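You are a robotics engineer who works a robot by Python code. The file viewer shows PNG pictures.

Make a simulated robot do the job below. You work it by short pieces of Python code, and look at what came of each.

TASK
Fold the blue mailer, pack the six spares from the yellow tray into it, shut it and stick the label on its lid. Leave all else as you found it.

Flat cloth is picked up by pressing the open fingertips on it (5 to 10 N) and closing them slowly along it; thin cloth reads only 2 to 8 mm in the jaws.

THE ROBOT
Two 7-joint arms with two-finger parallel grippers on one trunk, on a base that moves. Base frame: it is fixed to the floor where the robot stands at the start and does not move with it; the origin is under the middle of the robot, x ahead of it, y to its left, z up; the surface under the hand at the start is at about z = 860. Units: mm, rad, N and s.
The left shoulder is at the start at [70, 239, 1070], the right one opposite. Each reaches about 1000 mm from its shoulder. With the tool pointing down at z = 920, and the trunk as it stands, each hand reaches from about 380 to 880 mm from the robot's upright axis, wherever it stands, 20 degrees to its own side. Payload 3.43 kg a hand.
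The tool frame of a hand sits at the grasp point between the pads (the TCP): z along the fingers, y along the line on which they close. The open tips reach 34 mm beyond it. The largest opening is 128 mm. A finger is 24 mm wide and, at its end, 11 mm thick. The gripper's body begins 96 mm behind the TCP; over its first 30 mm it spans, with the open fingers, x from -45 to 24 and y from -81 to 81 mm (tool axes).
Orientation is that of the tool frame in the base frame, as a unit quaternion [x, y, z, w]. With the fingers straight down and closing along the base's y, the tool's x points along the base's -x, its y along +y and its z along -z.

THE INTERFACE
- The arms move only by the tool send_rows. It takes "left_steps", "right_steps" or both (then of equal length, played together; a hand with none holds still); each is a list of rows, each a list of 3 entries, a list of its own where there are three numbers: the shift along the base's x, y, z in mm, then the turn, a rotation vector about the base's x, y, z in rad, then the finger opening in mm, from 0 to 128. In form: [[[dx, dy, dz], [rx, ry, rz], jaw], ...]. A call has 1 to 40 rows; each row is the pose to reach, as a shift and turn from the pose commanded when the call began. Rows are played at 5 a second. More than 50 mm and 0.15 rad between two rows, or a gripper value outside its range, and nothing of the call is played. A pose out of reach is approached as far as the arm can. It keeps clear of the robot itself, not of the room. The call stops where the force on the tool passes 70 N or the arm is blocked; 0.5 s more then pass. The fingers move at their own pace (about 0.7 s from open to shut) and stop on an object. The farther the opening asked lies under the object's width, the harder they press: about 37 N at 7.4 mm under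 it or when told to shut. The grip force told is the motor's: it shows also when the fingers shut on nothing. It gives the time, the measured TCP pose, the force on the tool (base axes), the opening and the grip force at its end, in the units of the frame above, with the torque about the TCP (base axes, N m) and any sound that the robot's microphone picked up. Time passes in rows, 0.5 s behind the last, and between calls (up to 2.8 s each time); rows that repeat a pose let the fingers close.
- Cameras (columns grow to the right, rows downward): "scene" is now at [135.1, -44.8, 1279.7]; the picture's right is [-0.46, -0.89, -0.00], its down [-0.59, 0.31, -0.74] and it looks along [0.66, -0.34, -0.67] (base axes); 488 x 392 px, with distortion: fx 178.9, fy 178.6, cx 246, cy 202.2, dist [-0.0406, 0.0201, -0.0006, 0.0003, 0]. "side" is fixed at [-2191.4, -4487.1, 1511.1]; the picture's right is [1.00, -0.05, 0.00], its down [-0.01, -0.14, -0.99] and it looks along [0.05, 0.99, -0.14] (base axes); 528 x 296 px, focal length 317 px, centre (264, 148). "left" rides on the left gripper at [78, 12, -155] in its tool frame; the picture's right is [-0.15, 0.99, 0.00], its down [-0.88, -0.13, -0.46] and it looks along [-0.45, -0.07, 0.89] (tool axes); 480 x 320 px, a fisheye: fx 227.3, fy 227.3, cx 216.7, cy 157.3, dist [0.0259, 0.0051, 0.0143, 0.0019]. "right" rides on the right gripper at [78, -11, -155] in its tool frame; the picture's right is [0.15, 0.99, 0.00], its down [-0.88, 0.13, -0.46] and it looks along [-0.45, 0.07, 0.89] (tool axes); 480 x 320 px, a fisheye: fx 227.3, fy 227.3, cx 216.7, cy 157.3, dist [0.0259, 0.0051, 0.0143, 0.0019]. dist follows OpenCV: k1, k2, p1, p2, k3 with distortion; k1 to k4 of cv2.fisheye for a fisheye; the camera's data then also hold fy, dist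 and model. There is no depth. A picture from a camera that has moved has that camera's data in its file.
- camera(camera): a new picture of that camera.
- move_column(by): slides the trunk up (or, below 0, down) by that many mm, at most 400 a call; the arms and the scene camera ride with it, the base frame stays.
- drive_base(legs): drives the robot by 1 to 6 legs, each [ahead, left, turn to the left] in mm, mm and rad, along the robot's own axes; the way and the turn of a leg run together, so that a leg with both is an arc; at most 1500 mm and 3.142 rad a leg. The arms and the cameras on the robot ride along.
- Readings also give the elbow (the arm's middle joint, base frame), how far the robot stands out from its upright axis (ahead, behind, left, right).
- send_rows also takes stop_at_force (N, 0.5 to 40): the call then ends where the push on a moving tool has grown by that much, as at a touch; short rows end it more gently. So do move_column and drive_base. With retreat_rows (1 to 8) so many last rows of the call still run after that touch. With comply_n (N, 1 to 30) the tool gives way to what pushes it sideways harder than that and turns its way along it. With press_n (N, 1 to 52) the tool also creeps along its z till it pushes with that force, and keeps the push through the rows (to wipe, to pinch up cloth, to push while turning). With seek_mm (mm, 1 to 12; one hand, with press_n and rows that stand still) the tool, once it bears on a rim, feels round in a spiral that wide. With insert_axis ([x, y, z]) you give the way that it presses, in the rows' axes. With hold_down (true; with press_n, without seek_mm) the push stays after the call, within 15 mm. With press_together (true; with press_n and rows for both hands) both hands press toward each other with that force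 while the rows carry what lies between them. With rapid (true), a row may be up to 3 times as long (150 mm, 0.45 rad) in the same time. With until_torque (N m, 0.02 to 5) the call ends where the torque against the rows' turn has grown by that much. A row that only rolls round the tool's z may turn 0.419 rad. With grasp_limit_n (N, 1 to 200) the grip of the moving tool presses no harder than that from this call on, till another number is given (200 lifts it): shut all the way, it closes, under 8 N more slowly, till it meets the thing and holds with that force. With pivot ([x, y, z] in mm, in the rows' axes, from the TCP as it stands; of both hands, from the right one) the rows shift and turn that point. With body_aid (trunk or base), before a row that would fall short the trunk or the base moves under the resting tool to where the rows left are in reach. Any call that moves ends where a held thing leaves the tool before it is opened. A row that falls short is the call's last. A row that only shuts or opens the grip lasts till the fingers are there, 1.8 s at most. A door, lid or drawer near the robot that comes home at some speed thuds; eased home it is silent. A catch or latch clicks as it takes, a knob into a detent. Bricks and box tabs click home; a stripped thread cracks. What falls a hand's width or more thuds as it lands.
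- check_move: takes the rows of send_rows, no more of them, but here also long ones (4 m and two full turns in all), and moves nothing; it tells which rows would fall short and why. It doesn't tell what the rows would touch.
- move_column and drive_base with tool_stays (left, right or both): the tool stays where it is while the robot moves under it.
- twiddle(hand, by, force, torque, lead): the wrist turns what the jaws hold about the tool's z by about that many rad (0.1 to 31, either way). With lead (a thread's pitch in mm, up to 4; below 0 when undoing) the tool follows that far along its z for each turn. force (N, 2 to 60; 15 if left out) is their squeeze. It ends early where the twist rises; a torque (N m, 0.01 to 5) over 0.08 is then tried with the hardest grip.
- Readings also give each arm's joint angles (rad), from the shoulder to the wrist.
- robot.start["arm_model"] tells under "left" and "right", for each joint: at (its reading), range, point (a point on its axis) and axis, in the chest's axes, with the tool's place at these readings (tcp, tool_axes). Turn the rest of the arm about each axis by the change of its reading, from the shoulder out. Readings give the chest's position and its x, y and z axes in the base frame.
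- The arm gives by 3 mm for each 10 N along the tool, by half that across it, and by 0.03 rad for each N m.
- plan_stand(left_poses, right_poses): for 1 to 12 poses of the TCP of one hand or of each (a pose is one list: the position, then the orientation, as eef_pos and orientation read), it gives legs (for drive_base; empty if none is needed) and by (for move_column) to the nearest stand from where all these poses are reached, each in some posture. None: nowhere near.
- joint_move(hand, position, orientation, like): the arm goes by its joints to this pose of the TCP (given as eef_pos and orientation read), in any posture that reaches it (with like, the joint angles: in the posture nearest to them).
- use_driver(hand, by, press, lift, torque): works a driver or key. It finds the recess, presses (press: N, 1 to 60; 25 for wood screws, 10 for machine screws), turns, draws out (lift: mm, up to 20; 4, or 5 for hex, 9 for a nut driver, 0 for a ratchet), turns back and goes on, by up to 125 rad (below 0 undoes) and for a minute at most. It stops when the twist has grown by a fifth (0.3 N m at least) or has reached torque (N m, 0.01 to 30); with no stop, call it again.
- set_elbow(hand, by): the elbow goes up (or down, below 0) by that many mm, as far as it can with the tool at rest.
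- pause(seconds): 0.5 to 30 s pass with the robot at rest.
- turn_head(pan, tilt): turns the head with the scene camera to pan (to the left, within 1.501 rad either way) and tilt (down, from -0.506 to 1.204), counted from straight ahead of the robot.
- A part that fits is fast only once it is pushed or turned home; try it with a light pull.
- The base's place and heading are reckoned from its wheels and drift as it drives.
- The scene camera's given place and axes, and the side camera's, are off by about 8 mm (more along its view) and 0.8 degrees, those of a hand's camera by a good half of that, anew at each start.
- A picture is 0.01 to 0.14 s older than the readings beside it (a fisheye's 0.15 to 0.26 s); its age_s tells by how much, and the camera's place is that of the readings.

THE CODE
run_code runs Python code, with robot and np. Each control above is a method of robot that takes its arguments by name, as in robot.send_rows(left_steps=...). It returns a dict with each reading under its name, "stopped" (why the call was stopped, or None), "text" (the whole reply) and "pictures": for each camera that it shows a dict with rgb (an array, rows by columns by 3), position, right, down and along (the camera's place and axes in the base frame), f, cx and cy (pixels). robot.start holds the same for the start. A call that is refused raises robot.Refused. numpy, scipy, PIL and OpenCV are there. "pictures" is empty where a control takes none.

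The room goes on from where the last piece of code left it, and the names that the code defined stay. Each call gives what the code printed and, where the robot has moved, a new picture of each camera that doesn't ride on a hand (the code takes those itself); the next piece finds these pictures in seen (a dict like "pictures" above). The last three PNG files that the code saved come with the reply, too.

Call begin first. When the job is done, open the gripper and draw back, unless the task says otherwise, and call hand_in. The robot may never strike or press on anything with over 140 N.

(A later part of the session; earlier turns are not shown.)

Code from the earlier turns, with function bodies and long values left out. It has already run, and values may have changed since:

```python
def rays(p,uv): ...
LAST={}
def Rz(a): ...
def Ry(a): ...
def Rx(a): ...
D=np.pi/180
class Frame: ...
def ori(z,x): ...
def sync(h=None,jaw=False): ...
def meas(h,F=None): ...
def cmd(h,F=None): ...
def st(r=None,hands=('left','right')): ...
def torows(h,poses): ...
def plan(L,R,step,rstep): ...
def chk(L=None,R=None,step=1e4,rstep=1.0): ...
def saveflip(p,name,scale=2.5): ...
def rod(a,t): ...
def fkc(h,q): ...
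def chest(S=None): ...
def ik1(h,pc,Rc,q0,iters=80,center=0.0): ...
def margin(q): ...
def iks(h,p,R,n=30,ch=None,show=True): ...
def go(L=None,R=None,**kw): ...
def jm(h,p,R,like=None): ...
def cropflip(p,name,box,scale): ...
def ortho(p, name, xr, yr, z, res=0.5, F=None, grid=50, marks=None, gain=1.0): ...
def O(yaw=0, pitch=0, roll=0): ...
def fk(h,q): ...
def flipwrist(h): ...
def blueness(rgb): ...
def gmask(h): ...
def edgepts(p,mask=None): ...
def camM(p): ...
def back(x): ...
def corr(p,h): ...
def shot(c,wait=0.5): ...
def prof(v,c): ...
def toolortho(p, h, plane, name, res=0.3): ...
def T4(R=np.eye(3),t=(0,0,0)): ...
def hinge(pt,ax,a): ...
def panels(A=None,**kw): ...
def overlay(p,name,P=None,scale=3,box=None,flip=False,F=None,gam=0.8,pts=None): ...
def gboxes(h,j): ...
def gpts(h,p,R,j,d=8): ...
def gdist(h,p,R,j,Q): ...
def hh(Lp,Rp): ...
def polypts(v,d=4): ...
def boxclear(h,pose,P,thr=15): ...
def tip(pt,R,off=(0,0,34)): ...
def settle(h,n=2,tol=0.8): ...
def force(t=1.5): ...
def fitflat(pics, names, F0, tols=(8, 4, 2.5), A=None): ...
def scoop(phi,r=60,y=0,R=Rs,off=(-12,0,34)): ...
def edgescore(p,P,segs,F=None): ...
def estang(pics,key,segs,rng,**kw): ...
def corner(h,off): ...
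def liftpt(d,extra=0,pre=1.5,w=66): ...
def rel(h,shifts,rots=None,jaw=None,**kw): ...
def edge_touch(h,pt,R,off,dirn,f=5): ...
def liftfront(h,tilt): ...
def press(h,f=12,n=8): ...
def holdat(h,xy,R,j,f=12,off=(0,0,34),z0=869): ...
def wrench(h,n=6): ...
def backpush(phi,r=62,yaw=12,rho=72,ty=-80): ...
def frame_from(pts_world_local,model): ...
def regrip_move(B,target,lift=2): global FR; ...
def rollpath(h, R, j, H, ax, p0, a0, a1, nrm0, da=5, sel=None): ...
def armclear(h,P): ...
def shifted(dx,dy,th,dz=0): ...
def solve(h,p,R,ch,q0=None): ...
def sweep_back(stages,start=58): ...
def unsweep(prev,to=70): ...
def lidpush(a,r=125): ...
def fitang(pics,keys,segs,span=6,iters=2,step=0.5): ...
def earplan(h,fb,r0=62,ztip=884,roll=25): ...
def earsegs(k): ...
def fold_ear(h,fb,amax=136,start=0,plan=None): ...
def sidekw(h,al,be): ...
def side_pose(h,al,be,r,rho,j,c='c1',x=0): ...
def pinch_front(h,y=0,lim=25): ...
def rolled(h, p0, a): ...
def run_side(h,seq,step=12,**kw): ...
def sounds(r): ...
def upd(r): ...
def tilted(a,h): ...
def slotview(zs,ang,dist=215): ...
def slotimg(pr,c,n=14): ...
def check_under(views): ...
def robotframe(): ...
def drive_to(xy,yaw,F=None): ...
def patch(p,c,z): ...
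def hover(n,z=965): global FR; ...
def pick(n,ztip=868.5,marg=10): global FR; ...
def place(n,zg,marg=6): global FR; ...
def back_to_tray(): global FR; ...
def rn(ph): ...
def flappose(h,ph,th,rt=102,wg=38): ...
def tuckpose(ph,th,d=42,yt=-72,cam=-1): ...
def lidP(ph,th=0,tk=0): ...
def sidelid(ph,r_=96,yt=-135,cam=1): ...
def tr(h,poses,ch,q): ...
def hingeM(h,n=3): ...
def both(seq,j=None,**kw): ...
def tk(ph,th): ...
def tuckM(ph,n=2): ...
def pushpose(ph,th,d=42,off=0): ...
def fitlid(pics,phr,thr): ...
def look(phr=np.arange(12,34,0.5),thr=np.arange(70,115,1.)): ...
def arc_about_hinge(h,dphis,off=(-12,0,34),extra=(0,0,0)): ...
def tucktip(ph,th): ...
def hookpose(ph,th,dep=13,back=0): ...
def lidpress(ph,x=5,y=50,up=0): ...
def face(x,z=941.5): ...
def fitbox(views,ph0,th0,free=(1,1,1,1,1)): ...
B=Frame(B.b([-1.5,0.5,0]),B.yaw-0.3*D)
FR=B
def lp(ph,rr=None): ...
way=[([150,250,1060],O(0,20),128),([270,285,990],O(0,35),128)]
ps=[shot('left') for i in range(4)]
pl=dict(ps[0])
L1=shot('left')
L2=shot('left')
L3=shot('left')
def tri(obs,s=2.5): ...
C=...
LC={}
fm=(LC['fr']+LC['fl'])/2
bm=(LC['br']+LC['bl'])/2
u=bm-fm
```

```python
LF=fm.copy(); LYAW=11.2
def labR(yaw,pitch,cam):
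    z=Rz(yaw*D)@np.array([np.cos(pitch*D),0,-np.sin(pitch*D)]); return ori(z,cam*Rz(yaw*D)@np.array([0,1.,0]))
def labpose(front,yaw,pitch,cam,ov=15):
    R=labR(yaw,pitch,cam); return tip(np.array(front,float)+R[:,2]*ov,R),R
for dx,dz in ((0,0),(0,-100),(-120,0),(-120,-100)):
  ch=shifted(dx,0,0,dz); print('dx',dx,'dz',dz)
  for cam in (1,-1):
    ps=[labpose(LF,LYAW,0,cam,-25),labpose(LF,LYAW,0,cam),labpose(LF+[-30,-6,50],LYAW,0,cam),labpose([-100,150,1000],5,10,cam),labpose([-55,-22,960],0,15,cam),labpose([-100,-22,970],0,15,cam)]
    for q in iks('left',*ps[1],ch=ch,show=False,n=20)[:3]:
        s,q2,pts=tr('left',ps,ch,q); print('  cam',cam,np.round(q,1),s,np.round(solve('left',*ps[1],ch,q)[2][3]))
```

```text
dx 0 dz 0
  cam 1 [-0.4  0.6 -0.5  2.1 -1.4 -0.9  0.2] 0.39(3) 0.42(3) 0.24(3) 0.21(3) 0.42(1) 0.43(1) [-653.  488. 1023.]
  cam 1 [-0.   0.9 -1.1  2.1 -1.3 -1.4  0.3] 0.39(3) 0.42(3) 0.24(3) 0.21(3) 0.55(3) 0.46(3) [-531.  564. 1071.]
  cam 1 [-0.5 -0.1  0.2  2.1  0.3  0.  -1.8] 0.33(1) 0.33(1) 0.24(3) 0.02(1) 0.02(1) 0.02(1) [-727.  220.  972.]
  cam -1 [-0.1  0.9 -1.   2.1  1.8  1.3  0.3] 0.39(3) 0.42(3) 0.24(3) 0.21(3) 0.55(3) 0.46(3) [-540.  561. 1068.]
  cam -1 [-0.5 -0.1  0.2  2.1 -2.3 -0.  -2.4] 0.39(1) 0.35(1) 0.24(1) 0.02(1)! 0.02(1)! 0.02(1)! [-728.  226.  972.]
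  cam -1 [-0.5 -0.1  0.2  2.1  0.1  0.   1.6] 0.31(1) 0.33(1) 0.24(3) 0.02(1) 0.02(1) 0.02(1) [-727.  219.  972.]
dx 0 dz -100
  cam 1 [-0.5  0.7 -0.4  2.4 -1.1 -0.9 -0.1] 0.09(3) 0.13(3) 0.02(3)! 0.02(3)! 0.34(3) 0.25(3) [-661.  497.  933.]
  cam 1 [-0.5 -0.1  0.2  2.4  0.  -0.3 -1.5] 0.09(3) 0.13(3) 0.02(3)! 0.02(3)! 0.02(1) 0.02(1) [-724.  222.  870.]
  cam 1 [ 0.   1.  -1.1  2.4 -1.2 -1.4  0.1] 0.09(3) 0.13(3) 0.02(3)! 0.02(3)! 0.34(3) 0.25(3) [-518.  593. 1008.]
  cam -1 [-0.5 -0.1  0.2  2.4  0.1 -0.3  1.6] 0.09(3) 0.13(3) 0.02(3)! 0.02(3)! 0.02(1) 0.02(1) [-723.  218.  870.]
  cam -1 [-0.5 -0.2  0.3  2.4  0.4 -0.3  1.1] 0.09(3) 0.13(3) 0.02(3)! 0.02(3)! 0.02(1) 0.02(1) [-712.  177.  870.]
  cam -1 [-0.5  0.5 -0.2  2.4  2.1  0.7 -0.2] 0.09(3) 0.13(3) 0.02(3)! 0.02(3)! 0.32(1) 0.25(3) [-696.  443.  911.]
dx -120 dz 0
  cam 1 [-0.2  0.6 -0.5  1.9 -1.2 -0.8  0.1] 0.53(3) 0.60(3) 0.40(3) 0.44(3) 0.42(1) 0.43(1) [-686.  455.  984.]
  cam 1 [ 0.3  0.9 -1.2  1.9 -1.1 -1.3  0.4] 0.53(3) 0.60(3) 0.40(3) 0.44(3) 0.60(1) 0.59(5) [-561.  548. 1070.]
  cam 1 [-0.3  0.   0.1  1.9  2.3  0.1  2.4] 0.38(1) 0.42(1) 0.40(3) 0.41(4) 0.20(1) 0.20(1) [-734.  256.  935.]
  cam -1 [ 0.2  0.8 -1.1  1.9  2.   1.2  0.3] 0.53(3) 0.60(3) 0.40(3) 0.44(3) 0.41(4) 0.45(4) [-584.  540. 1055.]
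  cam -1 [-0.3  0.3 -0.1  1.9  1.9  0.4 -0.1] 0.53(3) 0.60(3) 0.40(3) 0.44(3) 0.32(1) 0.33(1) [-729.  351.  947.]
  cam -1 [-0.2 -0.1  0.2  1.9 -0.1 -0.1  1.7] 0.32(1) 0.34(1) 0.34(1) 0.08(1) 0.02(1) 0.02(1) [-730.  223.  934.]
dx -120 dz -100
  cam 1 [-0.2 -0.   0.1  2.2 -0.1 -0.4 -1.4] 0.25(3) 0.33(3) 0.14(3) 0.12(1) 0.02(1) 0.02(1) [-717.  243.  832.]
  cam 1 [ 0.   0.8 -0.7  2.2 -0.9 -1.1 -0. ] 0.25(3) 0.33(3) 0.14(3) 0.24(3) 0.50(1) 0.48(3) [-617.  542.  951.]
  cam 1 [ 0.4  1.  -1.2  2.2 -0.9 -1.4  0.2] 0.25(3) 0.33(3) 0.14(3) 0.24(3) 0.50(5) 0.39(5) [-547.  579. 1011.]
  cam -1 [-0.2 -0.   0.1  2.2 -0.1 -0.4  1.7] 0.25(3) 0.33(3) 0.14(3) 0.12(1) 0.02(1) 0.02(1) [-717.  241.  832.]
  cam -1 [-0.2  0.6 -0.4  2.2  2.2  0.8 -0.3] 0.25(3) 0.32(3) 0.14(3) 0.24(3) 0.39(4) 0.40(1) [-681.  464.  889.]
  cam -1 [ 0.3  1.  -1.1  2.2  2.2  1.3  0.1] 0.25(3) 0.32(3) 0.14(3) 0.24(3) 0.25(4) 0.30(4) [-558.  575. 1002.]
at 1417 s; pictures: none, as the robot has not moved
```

```python
for cam in (1,-1):
    pre=labpose(LF+[0,0,0],LYAW,0,cam,-45)
    way=[([-150,340,1080],O(-80*cam,10)),([-160,335,1060],labR(LYAW,55,cam)),([-180,330,1020],labR(LYAW,30,cam)),([-200,325,985],labR(LYAW,10,cam)),pre,labpose(LF,LYAW,0,cam)]
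    print(cam); chk(L=way,rstep=0.5)
    q=None
    for w in way:
        q,e,pts=solve('left',*w,chest(),q); print(np.round(q,2),round(e,4),np.round(pts[3]))
```

```text
1
left hand would fall short: row 3, 4, 5, 6, 7 (row 3: joint 4 at its end (1 is at the shoulder); short by 11.0 mm and 0.227 rad; another posture of the arm reaches the last pose; with body_aid the robot looks for a place from which the rows are in reach)
[ 1.6  1.2 -1.7  2.4  1.3 -1.4 -0.2] 0.0 [-356.  633. 1352.]
[ 1.4  1.2 -1.9  2.5  0.6 -1.5  0.1] 0.2414 [-367.  636. 1319.]
[ 1.1  1.1 -2.1  2.5 -0.4 -1.7  0.3] 0.2285 [-360.  616. 1238.]
[ 0.8  1.  -2.2  2.4 -1.  -1.9  0.4] 0.0002 [-355.  580. 1163.]
[ 0.6  0.9 -2.1  2.1 -1.2 -2.   0.5] 0.001 [-384.  556. 1105.]
[ 0.7  0.9 -2.1  2.1 -1.1 -1.9  0.5] 0.0001 [-365.  562. 1126.]
-1
left hand would fall short: row 7, 8, 9, 10, 11 (row 7: joint 4 at its end (1 is at the shoulder); short by 11.0 mm and 0.297 rad; another posture of the arm reaches the last pose; with body_aid the robot looks for a place from which the rows are in reach)
[ 1.5  1.2 -1.6  2.4  1.3 -1.4  2.6] 0.0001 [-357.  633. 1343.]
[ 0.6  1.2 -0.9  2.5  0.6 -1.7  3. ] 0.2257 [-411.  625. 1205.]
[ 0.   1.1 -0.8  2.5 -0.4 -1.5  3. ] 0.2446 [-510.  606. 1129.]
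[-0.5  0.7 -0.4  2.4 -1.  -1.   3. ] 0.0009 [-680.  504. 1047.]
[-0.6  0.6 -0.4  2.1 -1.6 -0.9  3. ] 0.4359 [-715.  466. 1035.]
[-0.6  0.2 -0.   2.1 -1.6 -0.3  3. ] 0.2943 [-732.  310.  979.]
at 1417 s; pictures: scene, side
```

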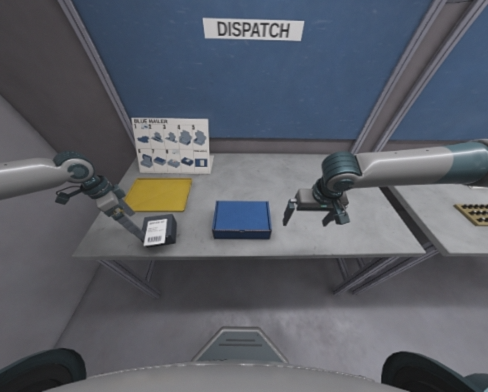

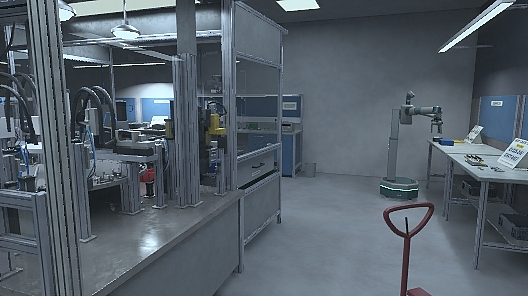

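```python
cam=1
pre=labpose(LF,LYAW,0,cam,-30)
way=[([-20,300,1080],O(-80,10),40),([60,240,1080],labR(0,50,cam),40),([70,200,1060],labR(0,0,cam),40),([-110,200,1010],labR(0,0,cam),40),([-235,240,975],labR(LYAW,0,cam),40),(pre[0]+[-20,-4,0],pre[1],40),pre+(40,)]
r=chk(L=way,rstep=0.5)
q=None
for w in way:
    q,e,pts=solve('left',*w[:2],chest(),q); print(np.round(q,2),round(e,4),np.round(pts[3]))
if 'every row' in r['text']:
    go(L=way[:3]); go(L=way[3:],step=25); settle('left',2)
    pl=shot('left'); print(LAST['left_joint angles'])
    overlay(pl,'r1.png',{'lab':np.array([LC[k] for k in ('fr','fl','bl','br')])},scale=2.5,gam=0.8)
```

```text
every row is in reach
[ 1.6  0.9 -1.7  2.   1.4 -1.4 -0.3] 0.0 [-259.  571. 1353.]
[ 1.5  0.8 -1.8  2.1  0.7 -1.2 -0.1] 0.0001 [-230.  542. 1327.]
[ 1.1  0.7 -1.8  2.  -0.7 -1.4  0.3] 0.0001 [-239.  504. 1189.]
[ 0.8  0.8 -2.   2.2 -1.  -1.8  0.3] 0.0001 [-300.  515. 1124.]
[ 0.5  0.8 -1.9  2.3 -1.3 -2.   0.2] 0.0008 [-399.  516. 1055.]
[ 0.5  0.9 -1.9  2.1 -1.2 -1.9  0.4] 0.0006 [-420.  565. 1098.]
[ 0.5  0.9 -1.9  2.1 -1.2 -1.9  0.5] 0.0 [-413.  567. 1104.]
t=1420.6 stop=None
 left: p=[  69.9  200.2 1060.4] cmd=[  70.  200. 1060.] z=[1.   0.01 0.01] x=[-0.01  1.   -0.01] T=[-0.    0.01 -0.02] F=[-0.4  0.3 -0.4] gap=70.6 g=0.1 elb=[-240.1  499.1 1194.2]
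t=1425.0 stop=None
 left: p=[-211.9  321.7  934. ] cmd=[-210.2  322.4  933.3] z=[0.98 0.19 0.  ] x=[-0.19  0.98 -0.01] T=[ 0.02 -0.01 -0.01] F=[0.  0.7 0.9] gap=39.5 g=0.1 elb=[-481.   576.4 1090.3]
[0.208, 0.962, -1.555, 2.128, -1.299, -1.665, 0.401]
at 1427 s; pictures: scene, side, r1.png
```

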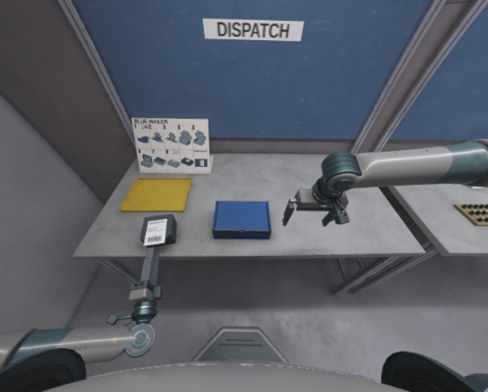

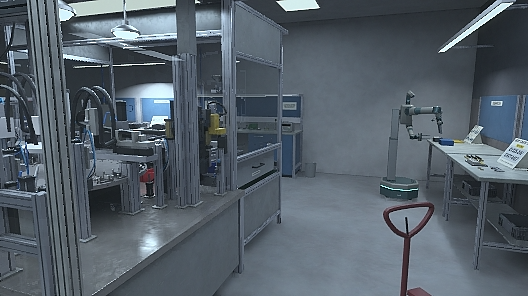

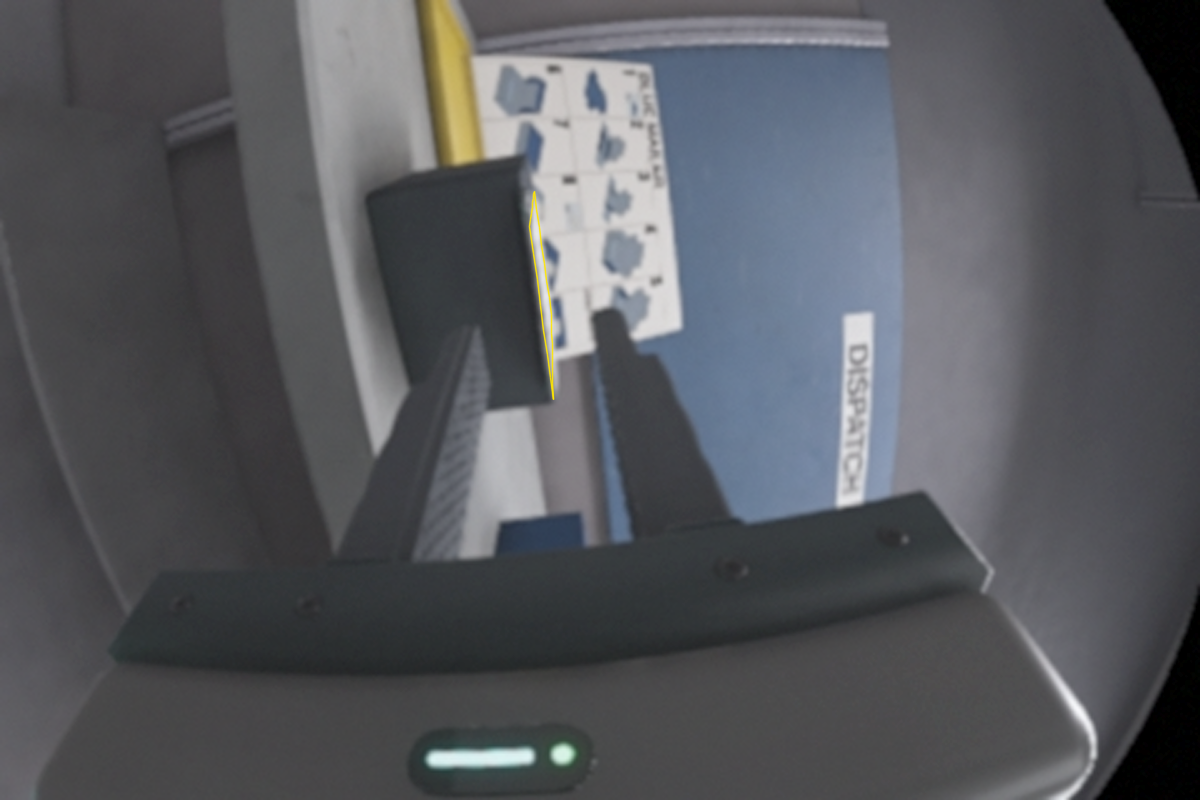

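```python
g=labpose(LF+[0,0,0.5],LYAW,0,cam,16)
r=go(L=[g+(30,)],step=4,stop_at_force=3); assert not r['stopped']; settle('left',3)
print(meas('left')[0],g[0])
go(L=[(None,None,12)],hold=4,quiet=True)
go(L=[(None,None,0)],hold=8,grasp_limit_n=15); print(force(1)); GP=meas('left')
pl=shot('left'); overlay(pl,'r1.png',None,scale=5,gam=0.8,box=(120,40,340,220))
go(R=[([-150,-50,1080],O(0,10),128),([-170,90,1060],O(60,10,10),128)],quiet=True); sync('right')
pr=shot('right'); overlay(pr,'r2.png',{'lab':np.array([LC[k] for k in ('fr','fl','bl','br')])},scale=2.5,gam=0.8,flip=True)
```

```text
t=1429.3 stop=None
 left: p=[-164.1  332.3  933. ] cmd=[-165.   331.4  933.8] z=[0.98 0.2  0.01] x=[-0.2   0.98 -0.  ] T=[0.   0.   0.03] F=[ 0.3 -1.5  0.4] gap=29.3 g=0.1 elb=[-464.7  573.9 1098.3]
[-165.   332.5  934.4] [-165.   331.4  933.8]
t=1436.2 stop=None
 left: p=[-166.7  332.8  933.1] cmd=[-165.   331.4  933.8] z=[0.98 0.2  0.01] x=[-0.2   0.98 -0.  ] T=[ 0.04 -0.05  0.  ] F=[-0.1 -0.2  1.4] gap=0.2 g=34.6 elb=[-465.   571.1 1098.6]
{'left': array([0.1, 0.1, 1.5]), 'right': array([-0.5, -0.3,  0.2])}
at 1441 s; pictures: scene, side, r1.png, r2.png
```

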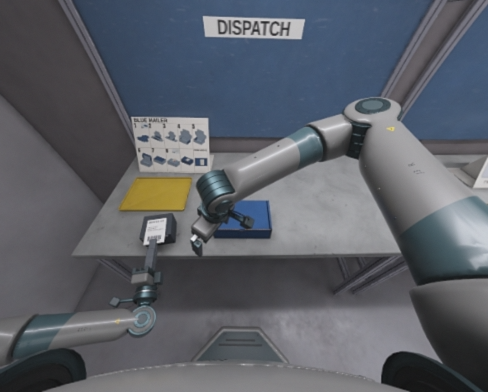

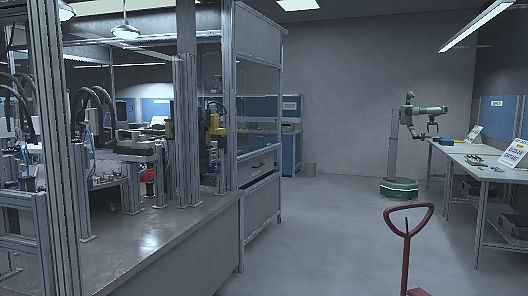

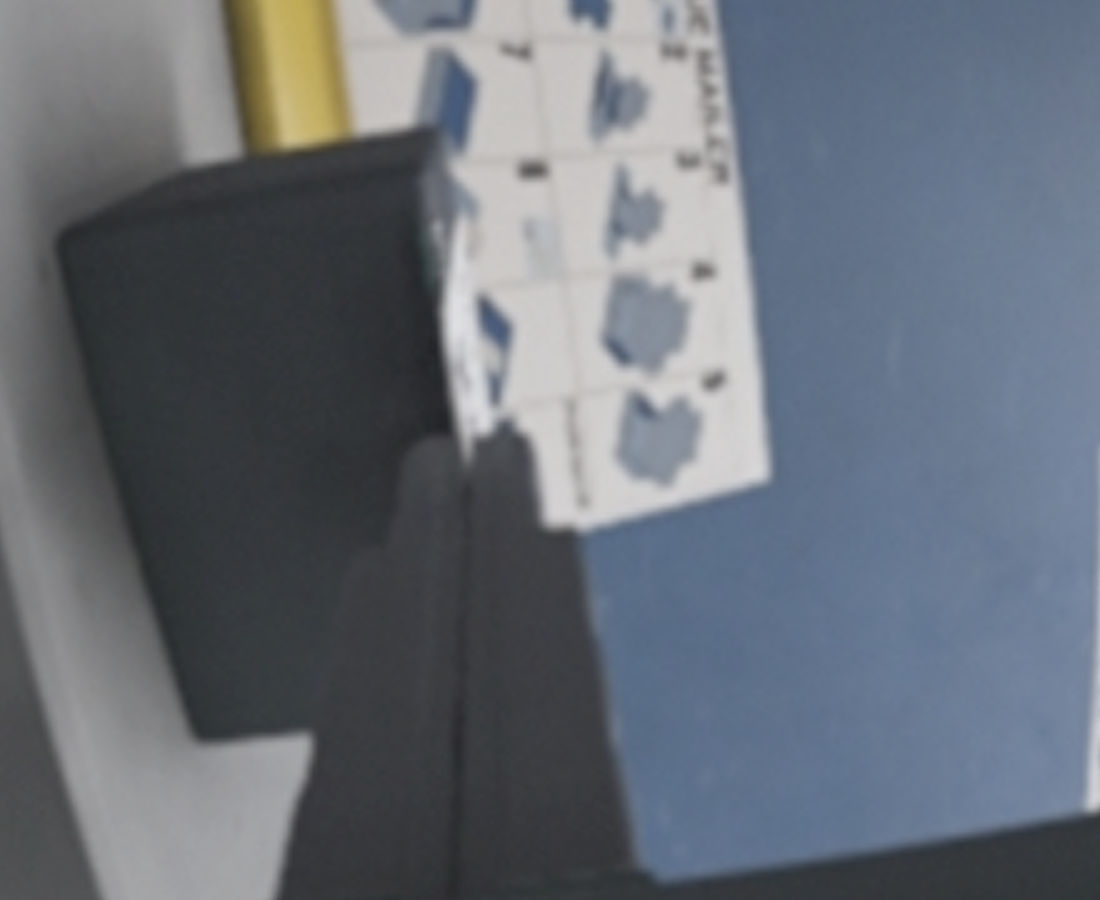

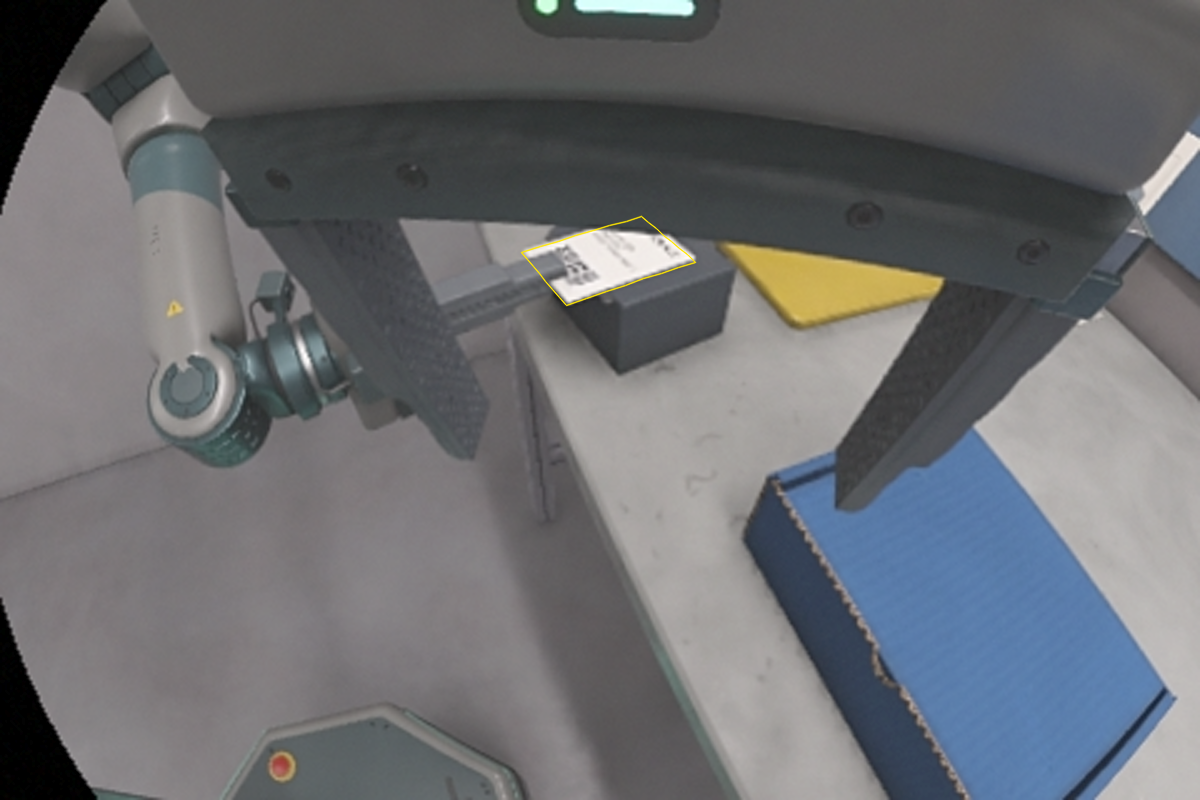

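```python
go(R=[([-150,150,1040],O(70,10,20),128)],quiet=True); sync('right')
p,R,_=cmd('left'); u=R[:,2]
r=go(L=[(p+[0,0,12]-u*4,R)],step=1.5,stop_at_force=8); print(force(1))
pr=shot('right'); overlay(pr,'r1.png',None,scale=4,gam=0.8,flip=True,box=(120,80,380,260))
pl=shot('left'); overlay(pl,'r2.png',None,scale=5,gam=0.8,box=(120,40,340,220))
```

```text
t=1446.0 stop=None
 left: p=[-170.4  330.6  946.4] cmd=[-169.   330.6  945.8] z=[0.98 0.2  0.01] x=[-0.2   0.98 -0.01] T=[0.01 0.01 0.04] F=[-0.3  0.5 -0.5] gap=0.2 g=34.4 elb=[-466.6  580.  1097.3]
{'left': array([0.3, 0.1, 0.2]), 'right': array([-0.1,  0. ,  0.1])}
at 1448 s; pictures: scene, side, r1.png, r2.png
```

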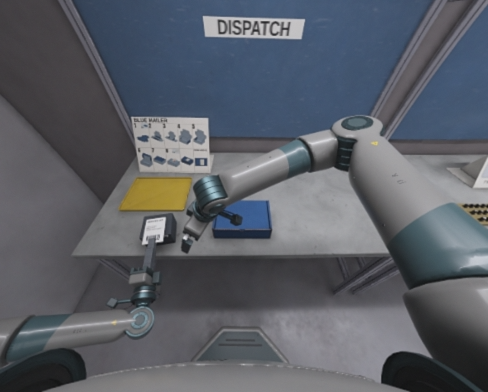

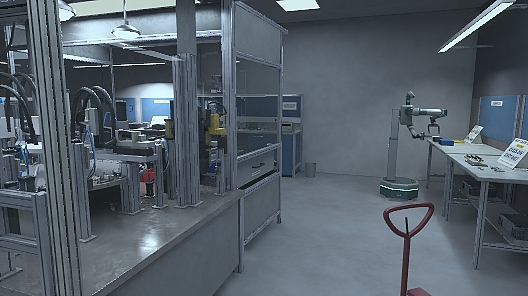

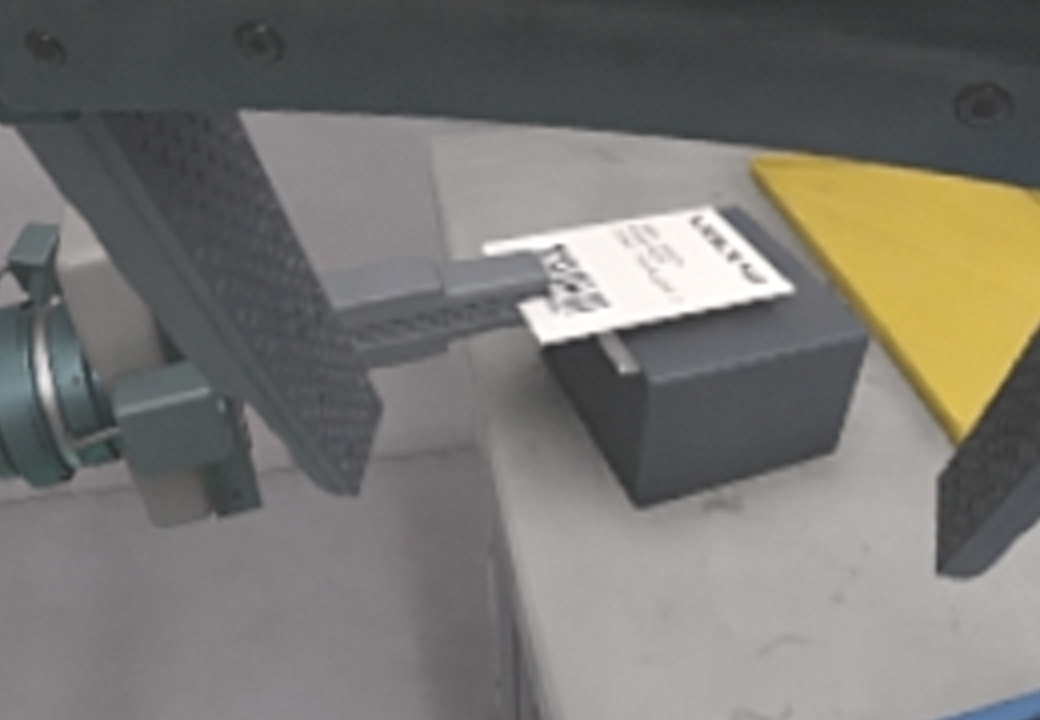

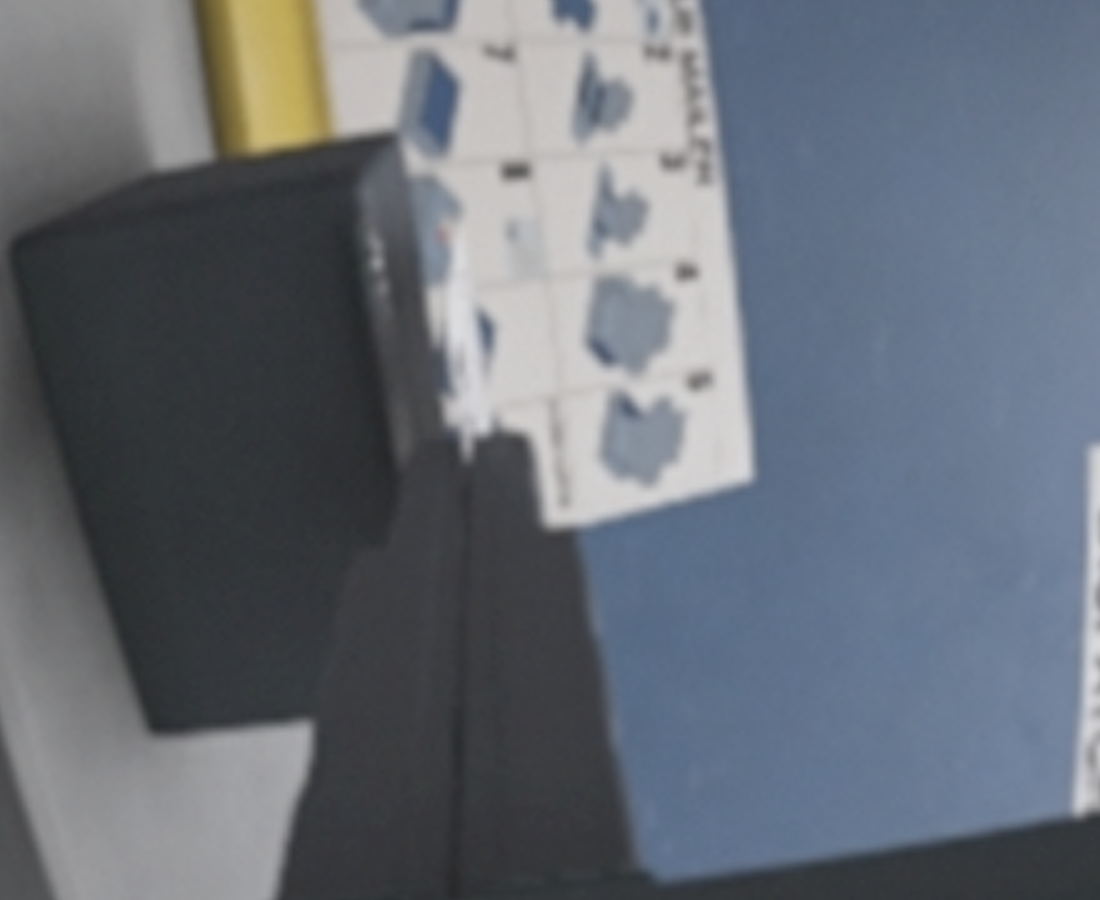

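```python
LT=np.array([(LC[k]-GP[0])@GP[1] for k in ('fr','fl','bl','br')]); print(LT)
go(R=[([-100,40,1080],O(30),128),([10,-10,1060],O(0),128)],quiet=True); sync('right')
go(L=[(p+[0,0,45]-u*4,R)],step=15,quiet=True); sync('left')
pr=shot('right'); ortho(pr,'r1.png',(-110,110),(-150,150),937.5,res=0.28,grid=20,gain=1.2); st()
```

```text
[[-40.   -0.6  19.3]
 [ 36.5   0.5  19.4]
 [ 36.9  -0.1 134.3]
 [-40.6  -0.8 134.1]]
t=1452.2 stop=None
 left: p=[-169.4  332.4  979.6] cmd=[-169.3  332.3  979.5] z=[0.98 0.19 0.01] x=[-0.19  0.98 -0.01] T=[-0.02  0.03  0.  ] F=[ 0.3 -0.8 -0.6] gap=0.2 g=34.4 elb=[-466.   586.4 1113.4]
 right: p=[  10.8   -6.1 1061.9] cmd=[  11.1   -6.4 1061.8] z=[ 0.  0. -1.] x=[-1.  0. -0.] T=[-0.01  0.01  0.04] F=[-0.4  0.9  0.1] gap=127.9 g=0.0 elb=[-118.  -317.4 1375.1]
at 1452 s; pictures: scene, side, r1.png
```

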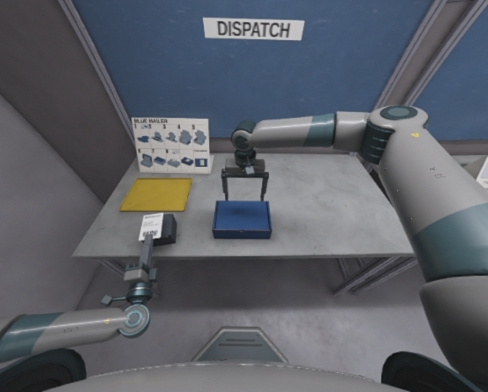

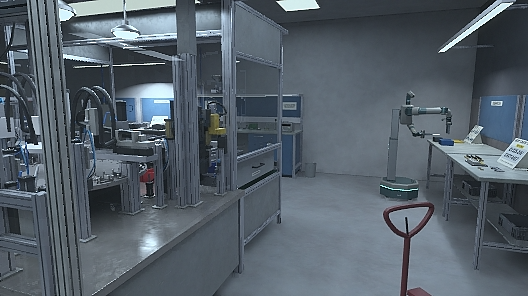

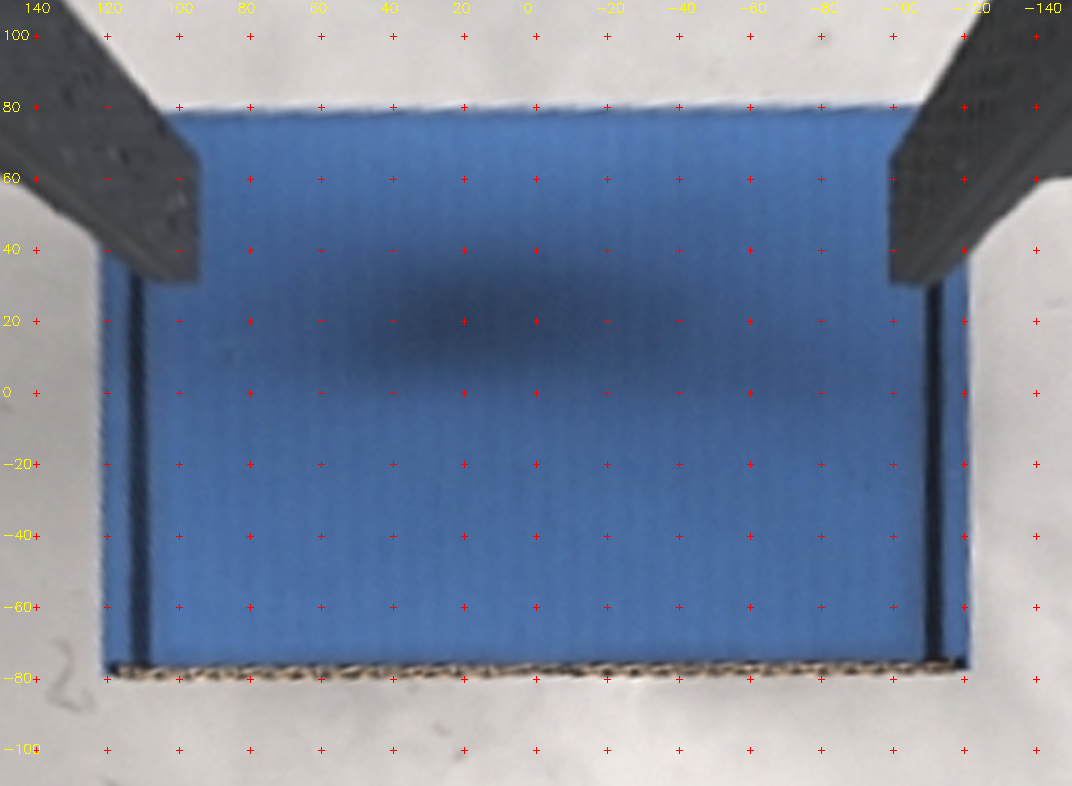

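```python
B=Frame(B.b([0,0,0]),B.yaw+0.6*D); FR=B
PIT=8.5; RLB=labR(0,PIT,1); FARO=np.array([-1.8,-0.4,134.2])
def lay(up=0,dx=0,dy=0): return tip([57.5+dx,-22+dy,937.8+up],RLB,FARO),RLB
go(R=[([62,-22,1050],O(0),128)],quiet=True); sync('right')
way=[([-150,200,990],labR(5,3,1)),([-90,20,995],RLB),lay(20)]
chk(L=way+[lay(0),(lay(0)[0]+[-60,0,0],RLB)]); go(L=way,step=25); settle('left',3)
def labnow(): 
    p,R=meas('left'); return LT@R.T+p
pr=shot('right'); print(labnow())
overlay(pr,'r1.png',{'lab':labnow()},scale=2.5,gam=0.9,flip=True)
pl=shot('left'); overlay(pl,'r2.png',{'lab':labnow()},scale=2.5,gam=0.8)
```

```text
every row is in reach
t=1456.8 stop=None
 left: p=[-74.4 -20.  980.2] cmd=[-75.2 -20.2 978. ] z=[ 0.99  0.   -0.15] x=[-0.  1.  0.] T=[0.01 0.02 0.02] F=[-0.4  0.5  0.3] gap=0.2 g=34.0 elb=[-333.3  315.9  985.2]
[[-56.2 -60.8 974.6]
 [-56.2  15.7 975.8]
 [ 57.3  16.4 958.2]
 [ 57.2 -61.  957.3]]
at 1460 s; pictures: scene, side, r1.png, r2.png
```

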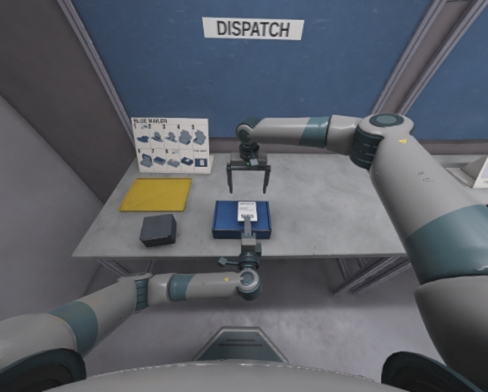

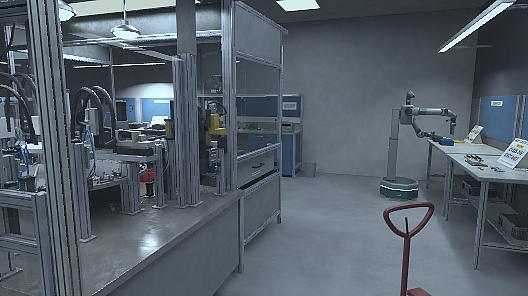

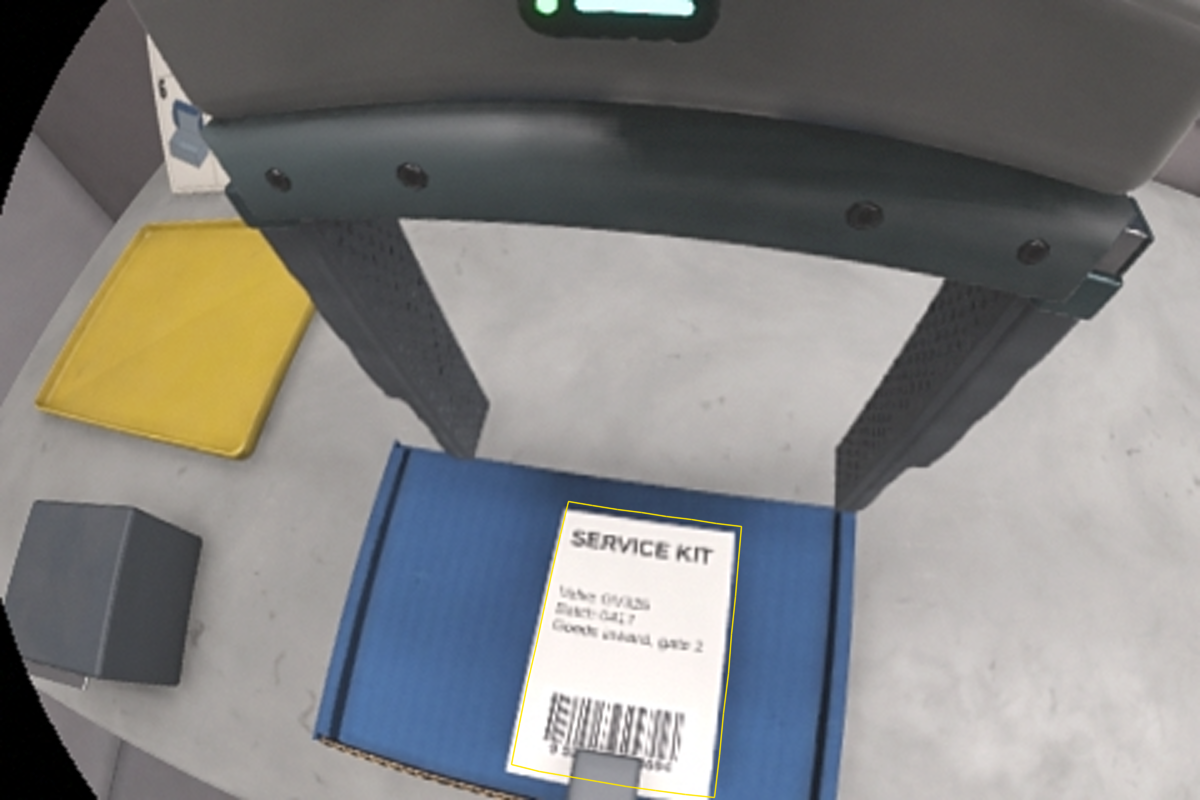

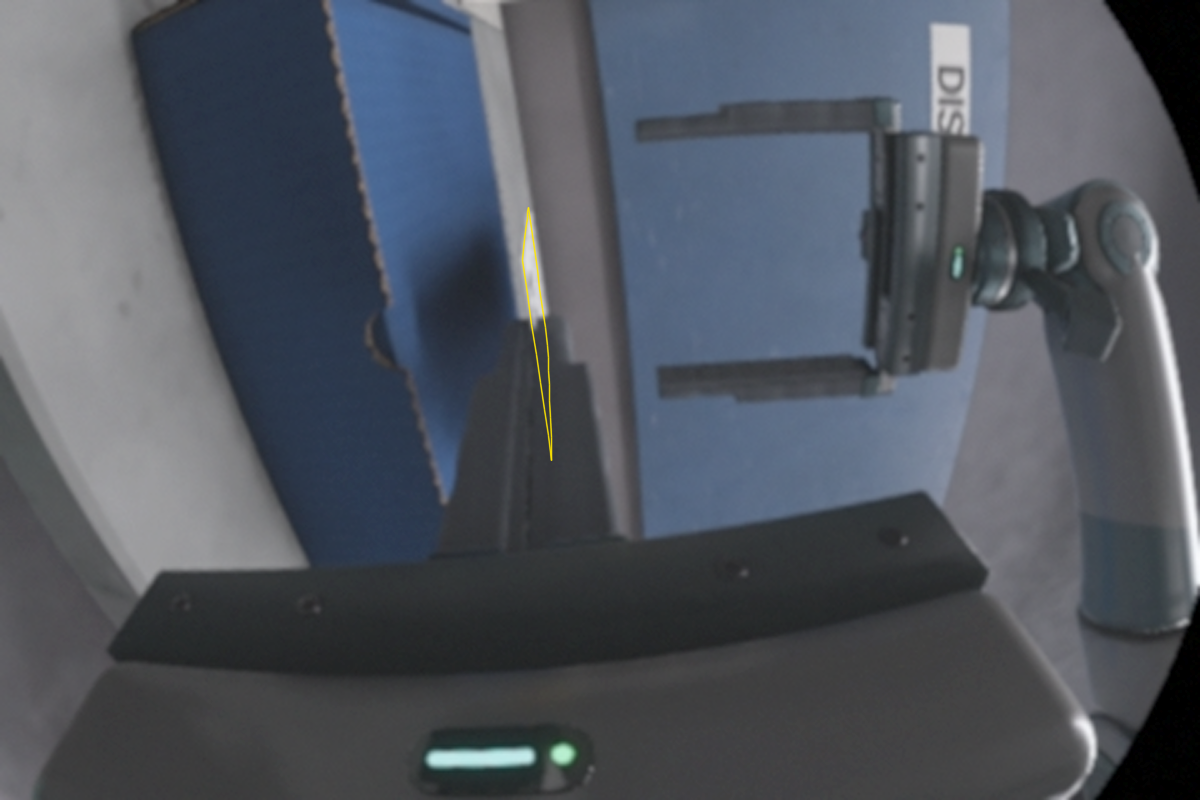

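```python
go(L=[lay(6,2,-0.7)],step=4,quiet=True); settle('left',2)
r=go(L=[lay(0,2,-0.7)],step=1,stop_at_force=2); settle('left',2); print(labnow(),corner('left',(0,-11,34)),force(1))
go(R=[([58,-22,1020],O(0),128)],quiet=True); sync('right')
pr=shot('right'); overlay(pr,'r1.png',{'lab':labnow()},scale=2.5,gam=0.9,flip=True)
pl=shot('left'); overlay(pl,'r2.png',None,scale=5,gam=0.7,box=(120,40,340,220))
ortho(pr,'r3.png',(-90,100),(-140,140),938,res=0.28,grid=20,gain=1.0)
go(R=[(None,None,0)],hold=10,grasp_limit_n=30)
```

```text
t=1464.3 stop=None
 left: p=[-73.  -21.4 959.4] cmd=[-73.2 -20.9 958. ] z=[ 0.99  0.   -0.15] x=[-0.  1.  0.] T=[ 0.   -0.03  0.02] F=[-0.4  0.7 -0.5] gap=0.2 g=33.8 elb=[-337.4  315.5  982. ]
[[-54.9 -60.  956.3]
 [-54.9  16.5 957.5]
 [ 58.6  17.2 939.9]
 [ 58.5 -60.3 939. ]] [-42.1 -20.  943.9] {'left': array([ 0. ,  0. , -0.3]), 'right': array([ 0.2, -0.2,  0. ])}
t=1474.1 stop=None
 right: p=[  58.3  -23.9 1019.9] cmd=[  57.1  -23.  1021.2] z=[ 0.  0. -1.] x=[-1. -0. -0.] T=[0. 0. 0.] F=[-0.1 -0.   0.2] gap=0.1 g=28.7 elb=[-120.5 -303.8 1344.7]
at 1474 s; pictures: scene, side, r1.png, r2.png, r3.png
```

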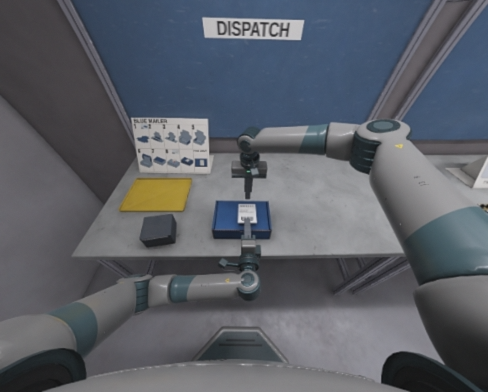

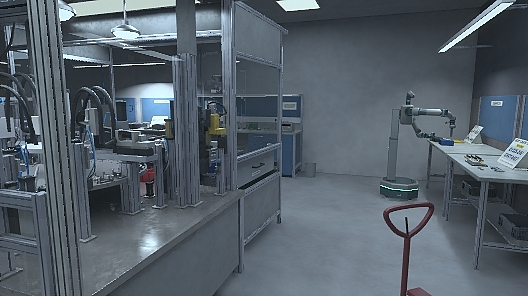

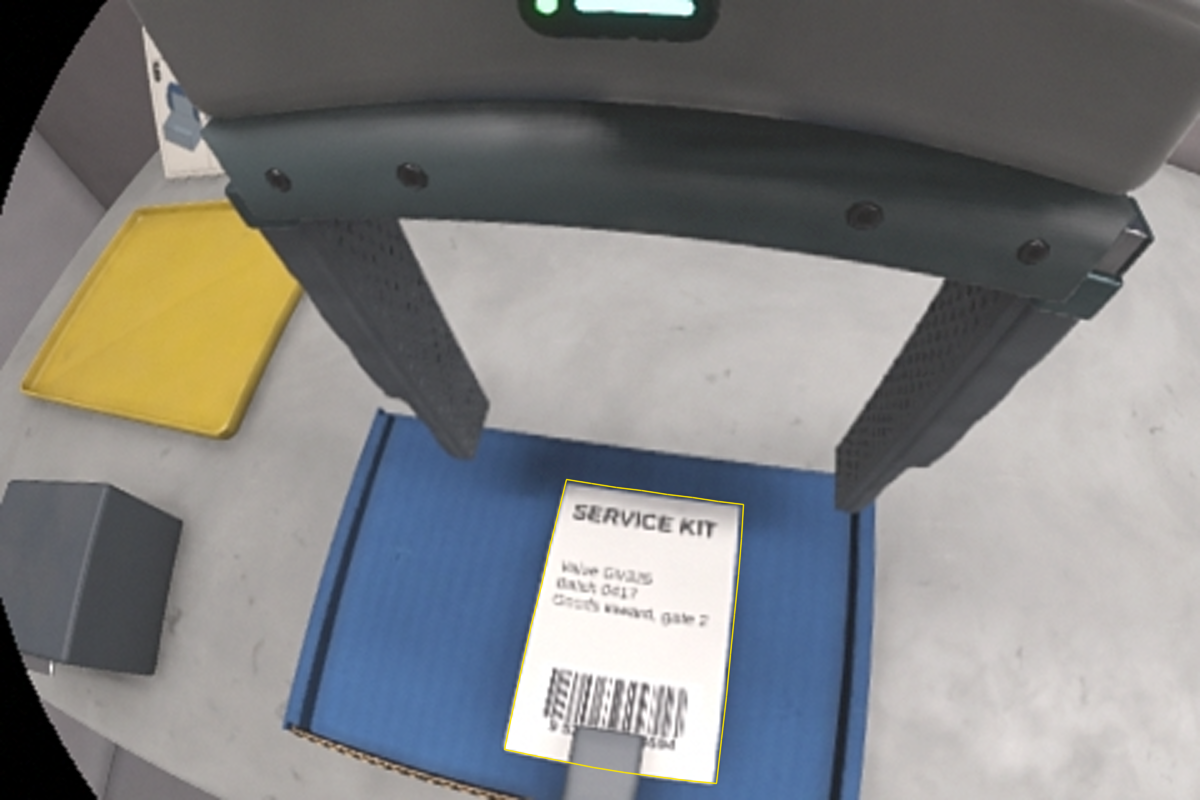

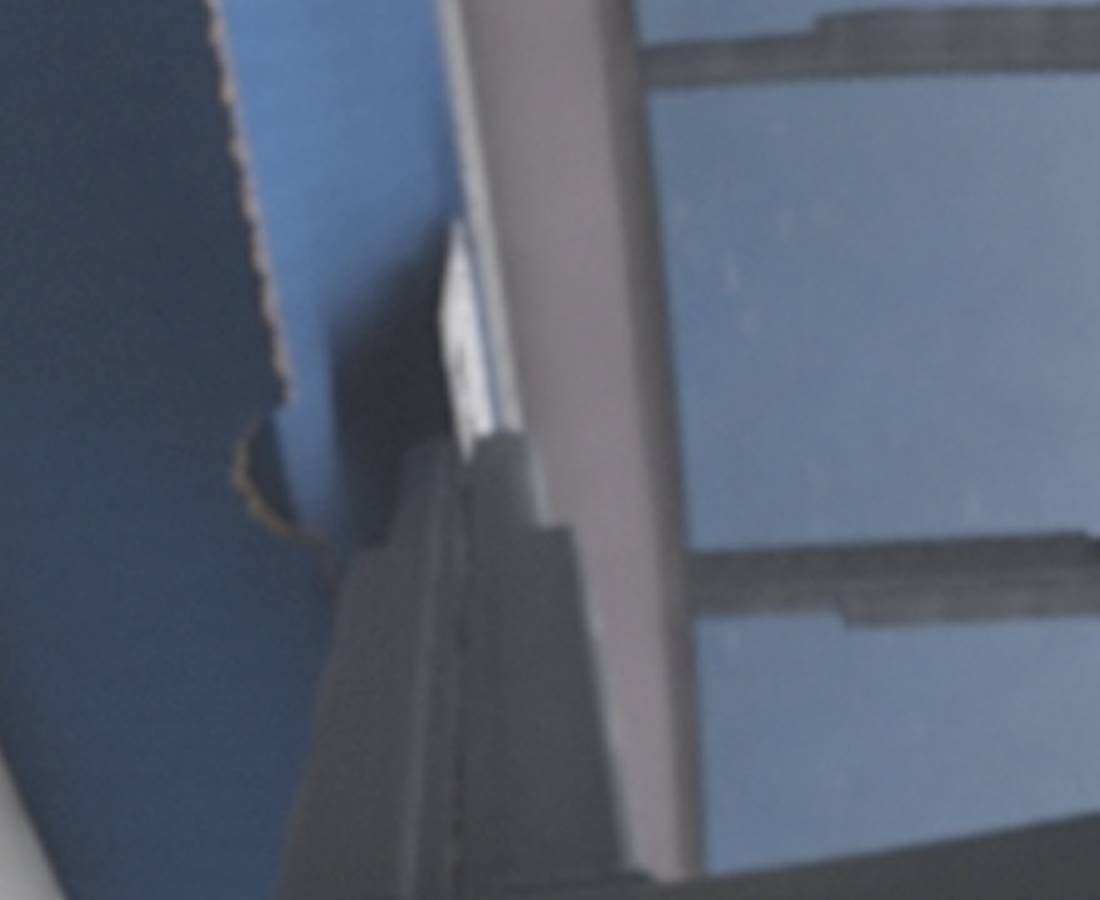

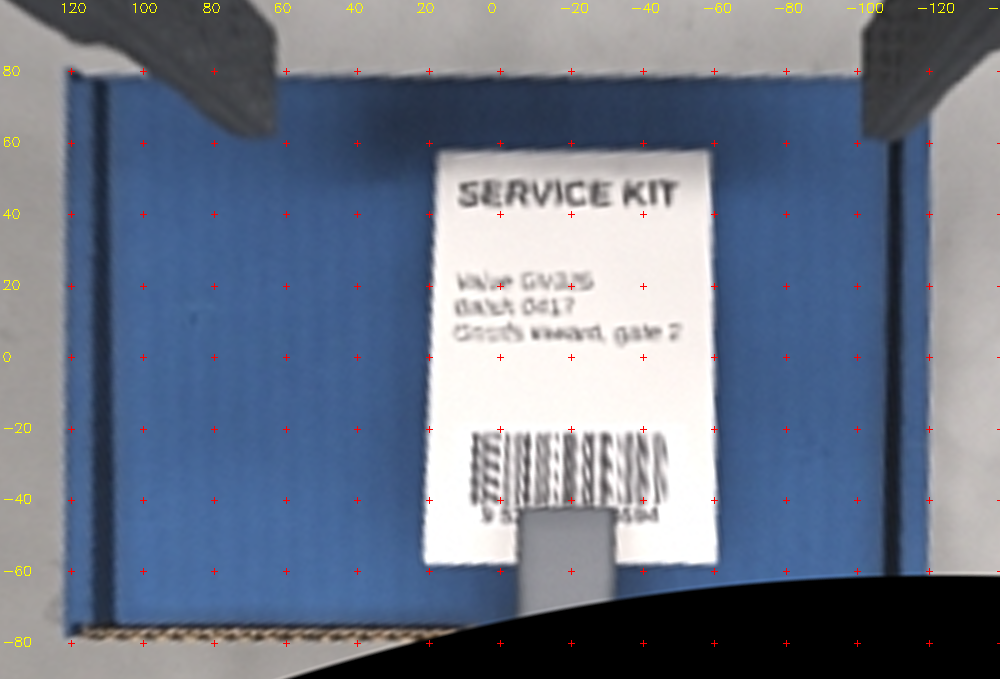

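```python
p,R,_=cmd('left'); pm=meas('left')[0]
r=go(L=[(pm+[-0.5,0,-2.2],R)],step=0.7,stop_at_force=2,hold=2); print(labnow(),corner('left',(0,-11,34)))
go(R=[([60,-21,982],O(0),0)],step=12,quiet=True); settle('right',2)
r=go(R=[([60,-21,968],O(0),0)],step=0.7,stop_at_force=2.5); print(corner('right',(12,0,34)),force(1))
pr=shot('right'); overlay(pr,'r1.png',None,scale=2.5,gam=0.9,flip=True)
pl=shot('left'); overlay(pl,'r2.png',None,scale=5,gam=0.7,box=(120,40,340,220))
```

```text
t=1475.3 stop=None
 left: p=[-74.4 -19.6 958.1] cmd=[-74.3 -20.1 957.8] z=[ 0.99  0.   -0.15] x=[-0.  1.  0.] T=[-0.05  0.02 -0.03] F=[-0.7  0.5 -0.5] gap=0.2 g=34.0 elb=[-334.8  317.8  982.7]
[[-55.2 -59.5 954.6]
 [-55.2  17.  955.8]
 [ 58.3  17.7 938.2]
 [ 58.2 -59.8 937.3]] [-42.4 -19.5 942.2]
t=1481.4 stop=stopped in row 16 (right hand): the force on the tool changed by as much as was asked; the commanded pose now lies on the row's line, as far along as the tool got
 right: p=[ 59.2 -21.3 972.7] cmd=[ 59.2 -21.3 972.7] z=[ 0. -0. -1.] x=[-1. -0. -0.] T=[-0.   -0.02  0.  ] F=[1.3 0.2 1. ] gap=0.1 g=28.3 elb=[-120.3 -292.3 1313.3]
[ 47.4 -21.5 938.6] {'left': array([-0.6, -0.1, -0.7]), 'right': array([ 0.8, -0. ,  1. ])}
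at 1483 s; pictures: scene, side, r1.png, r2.png
```

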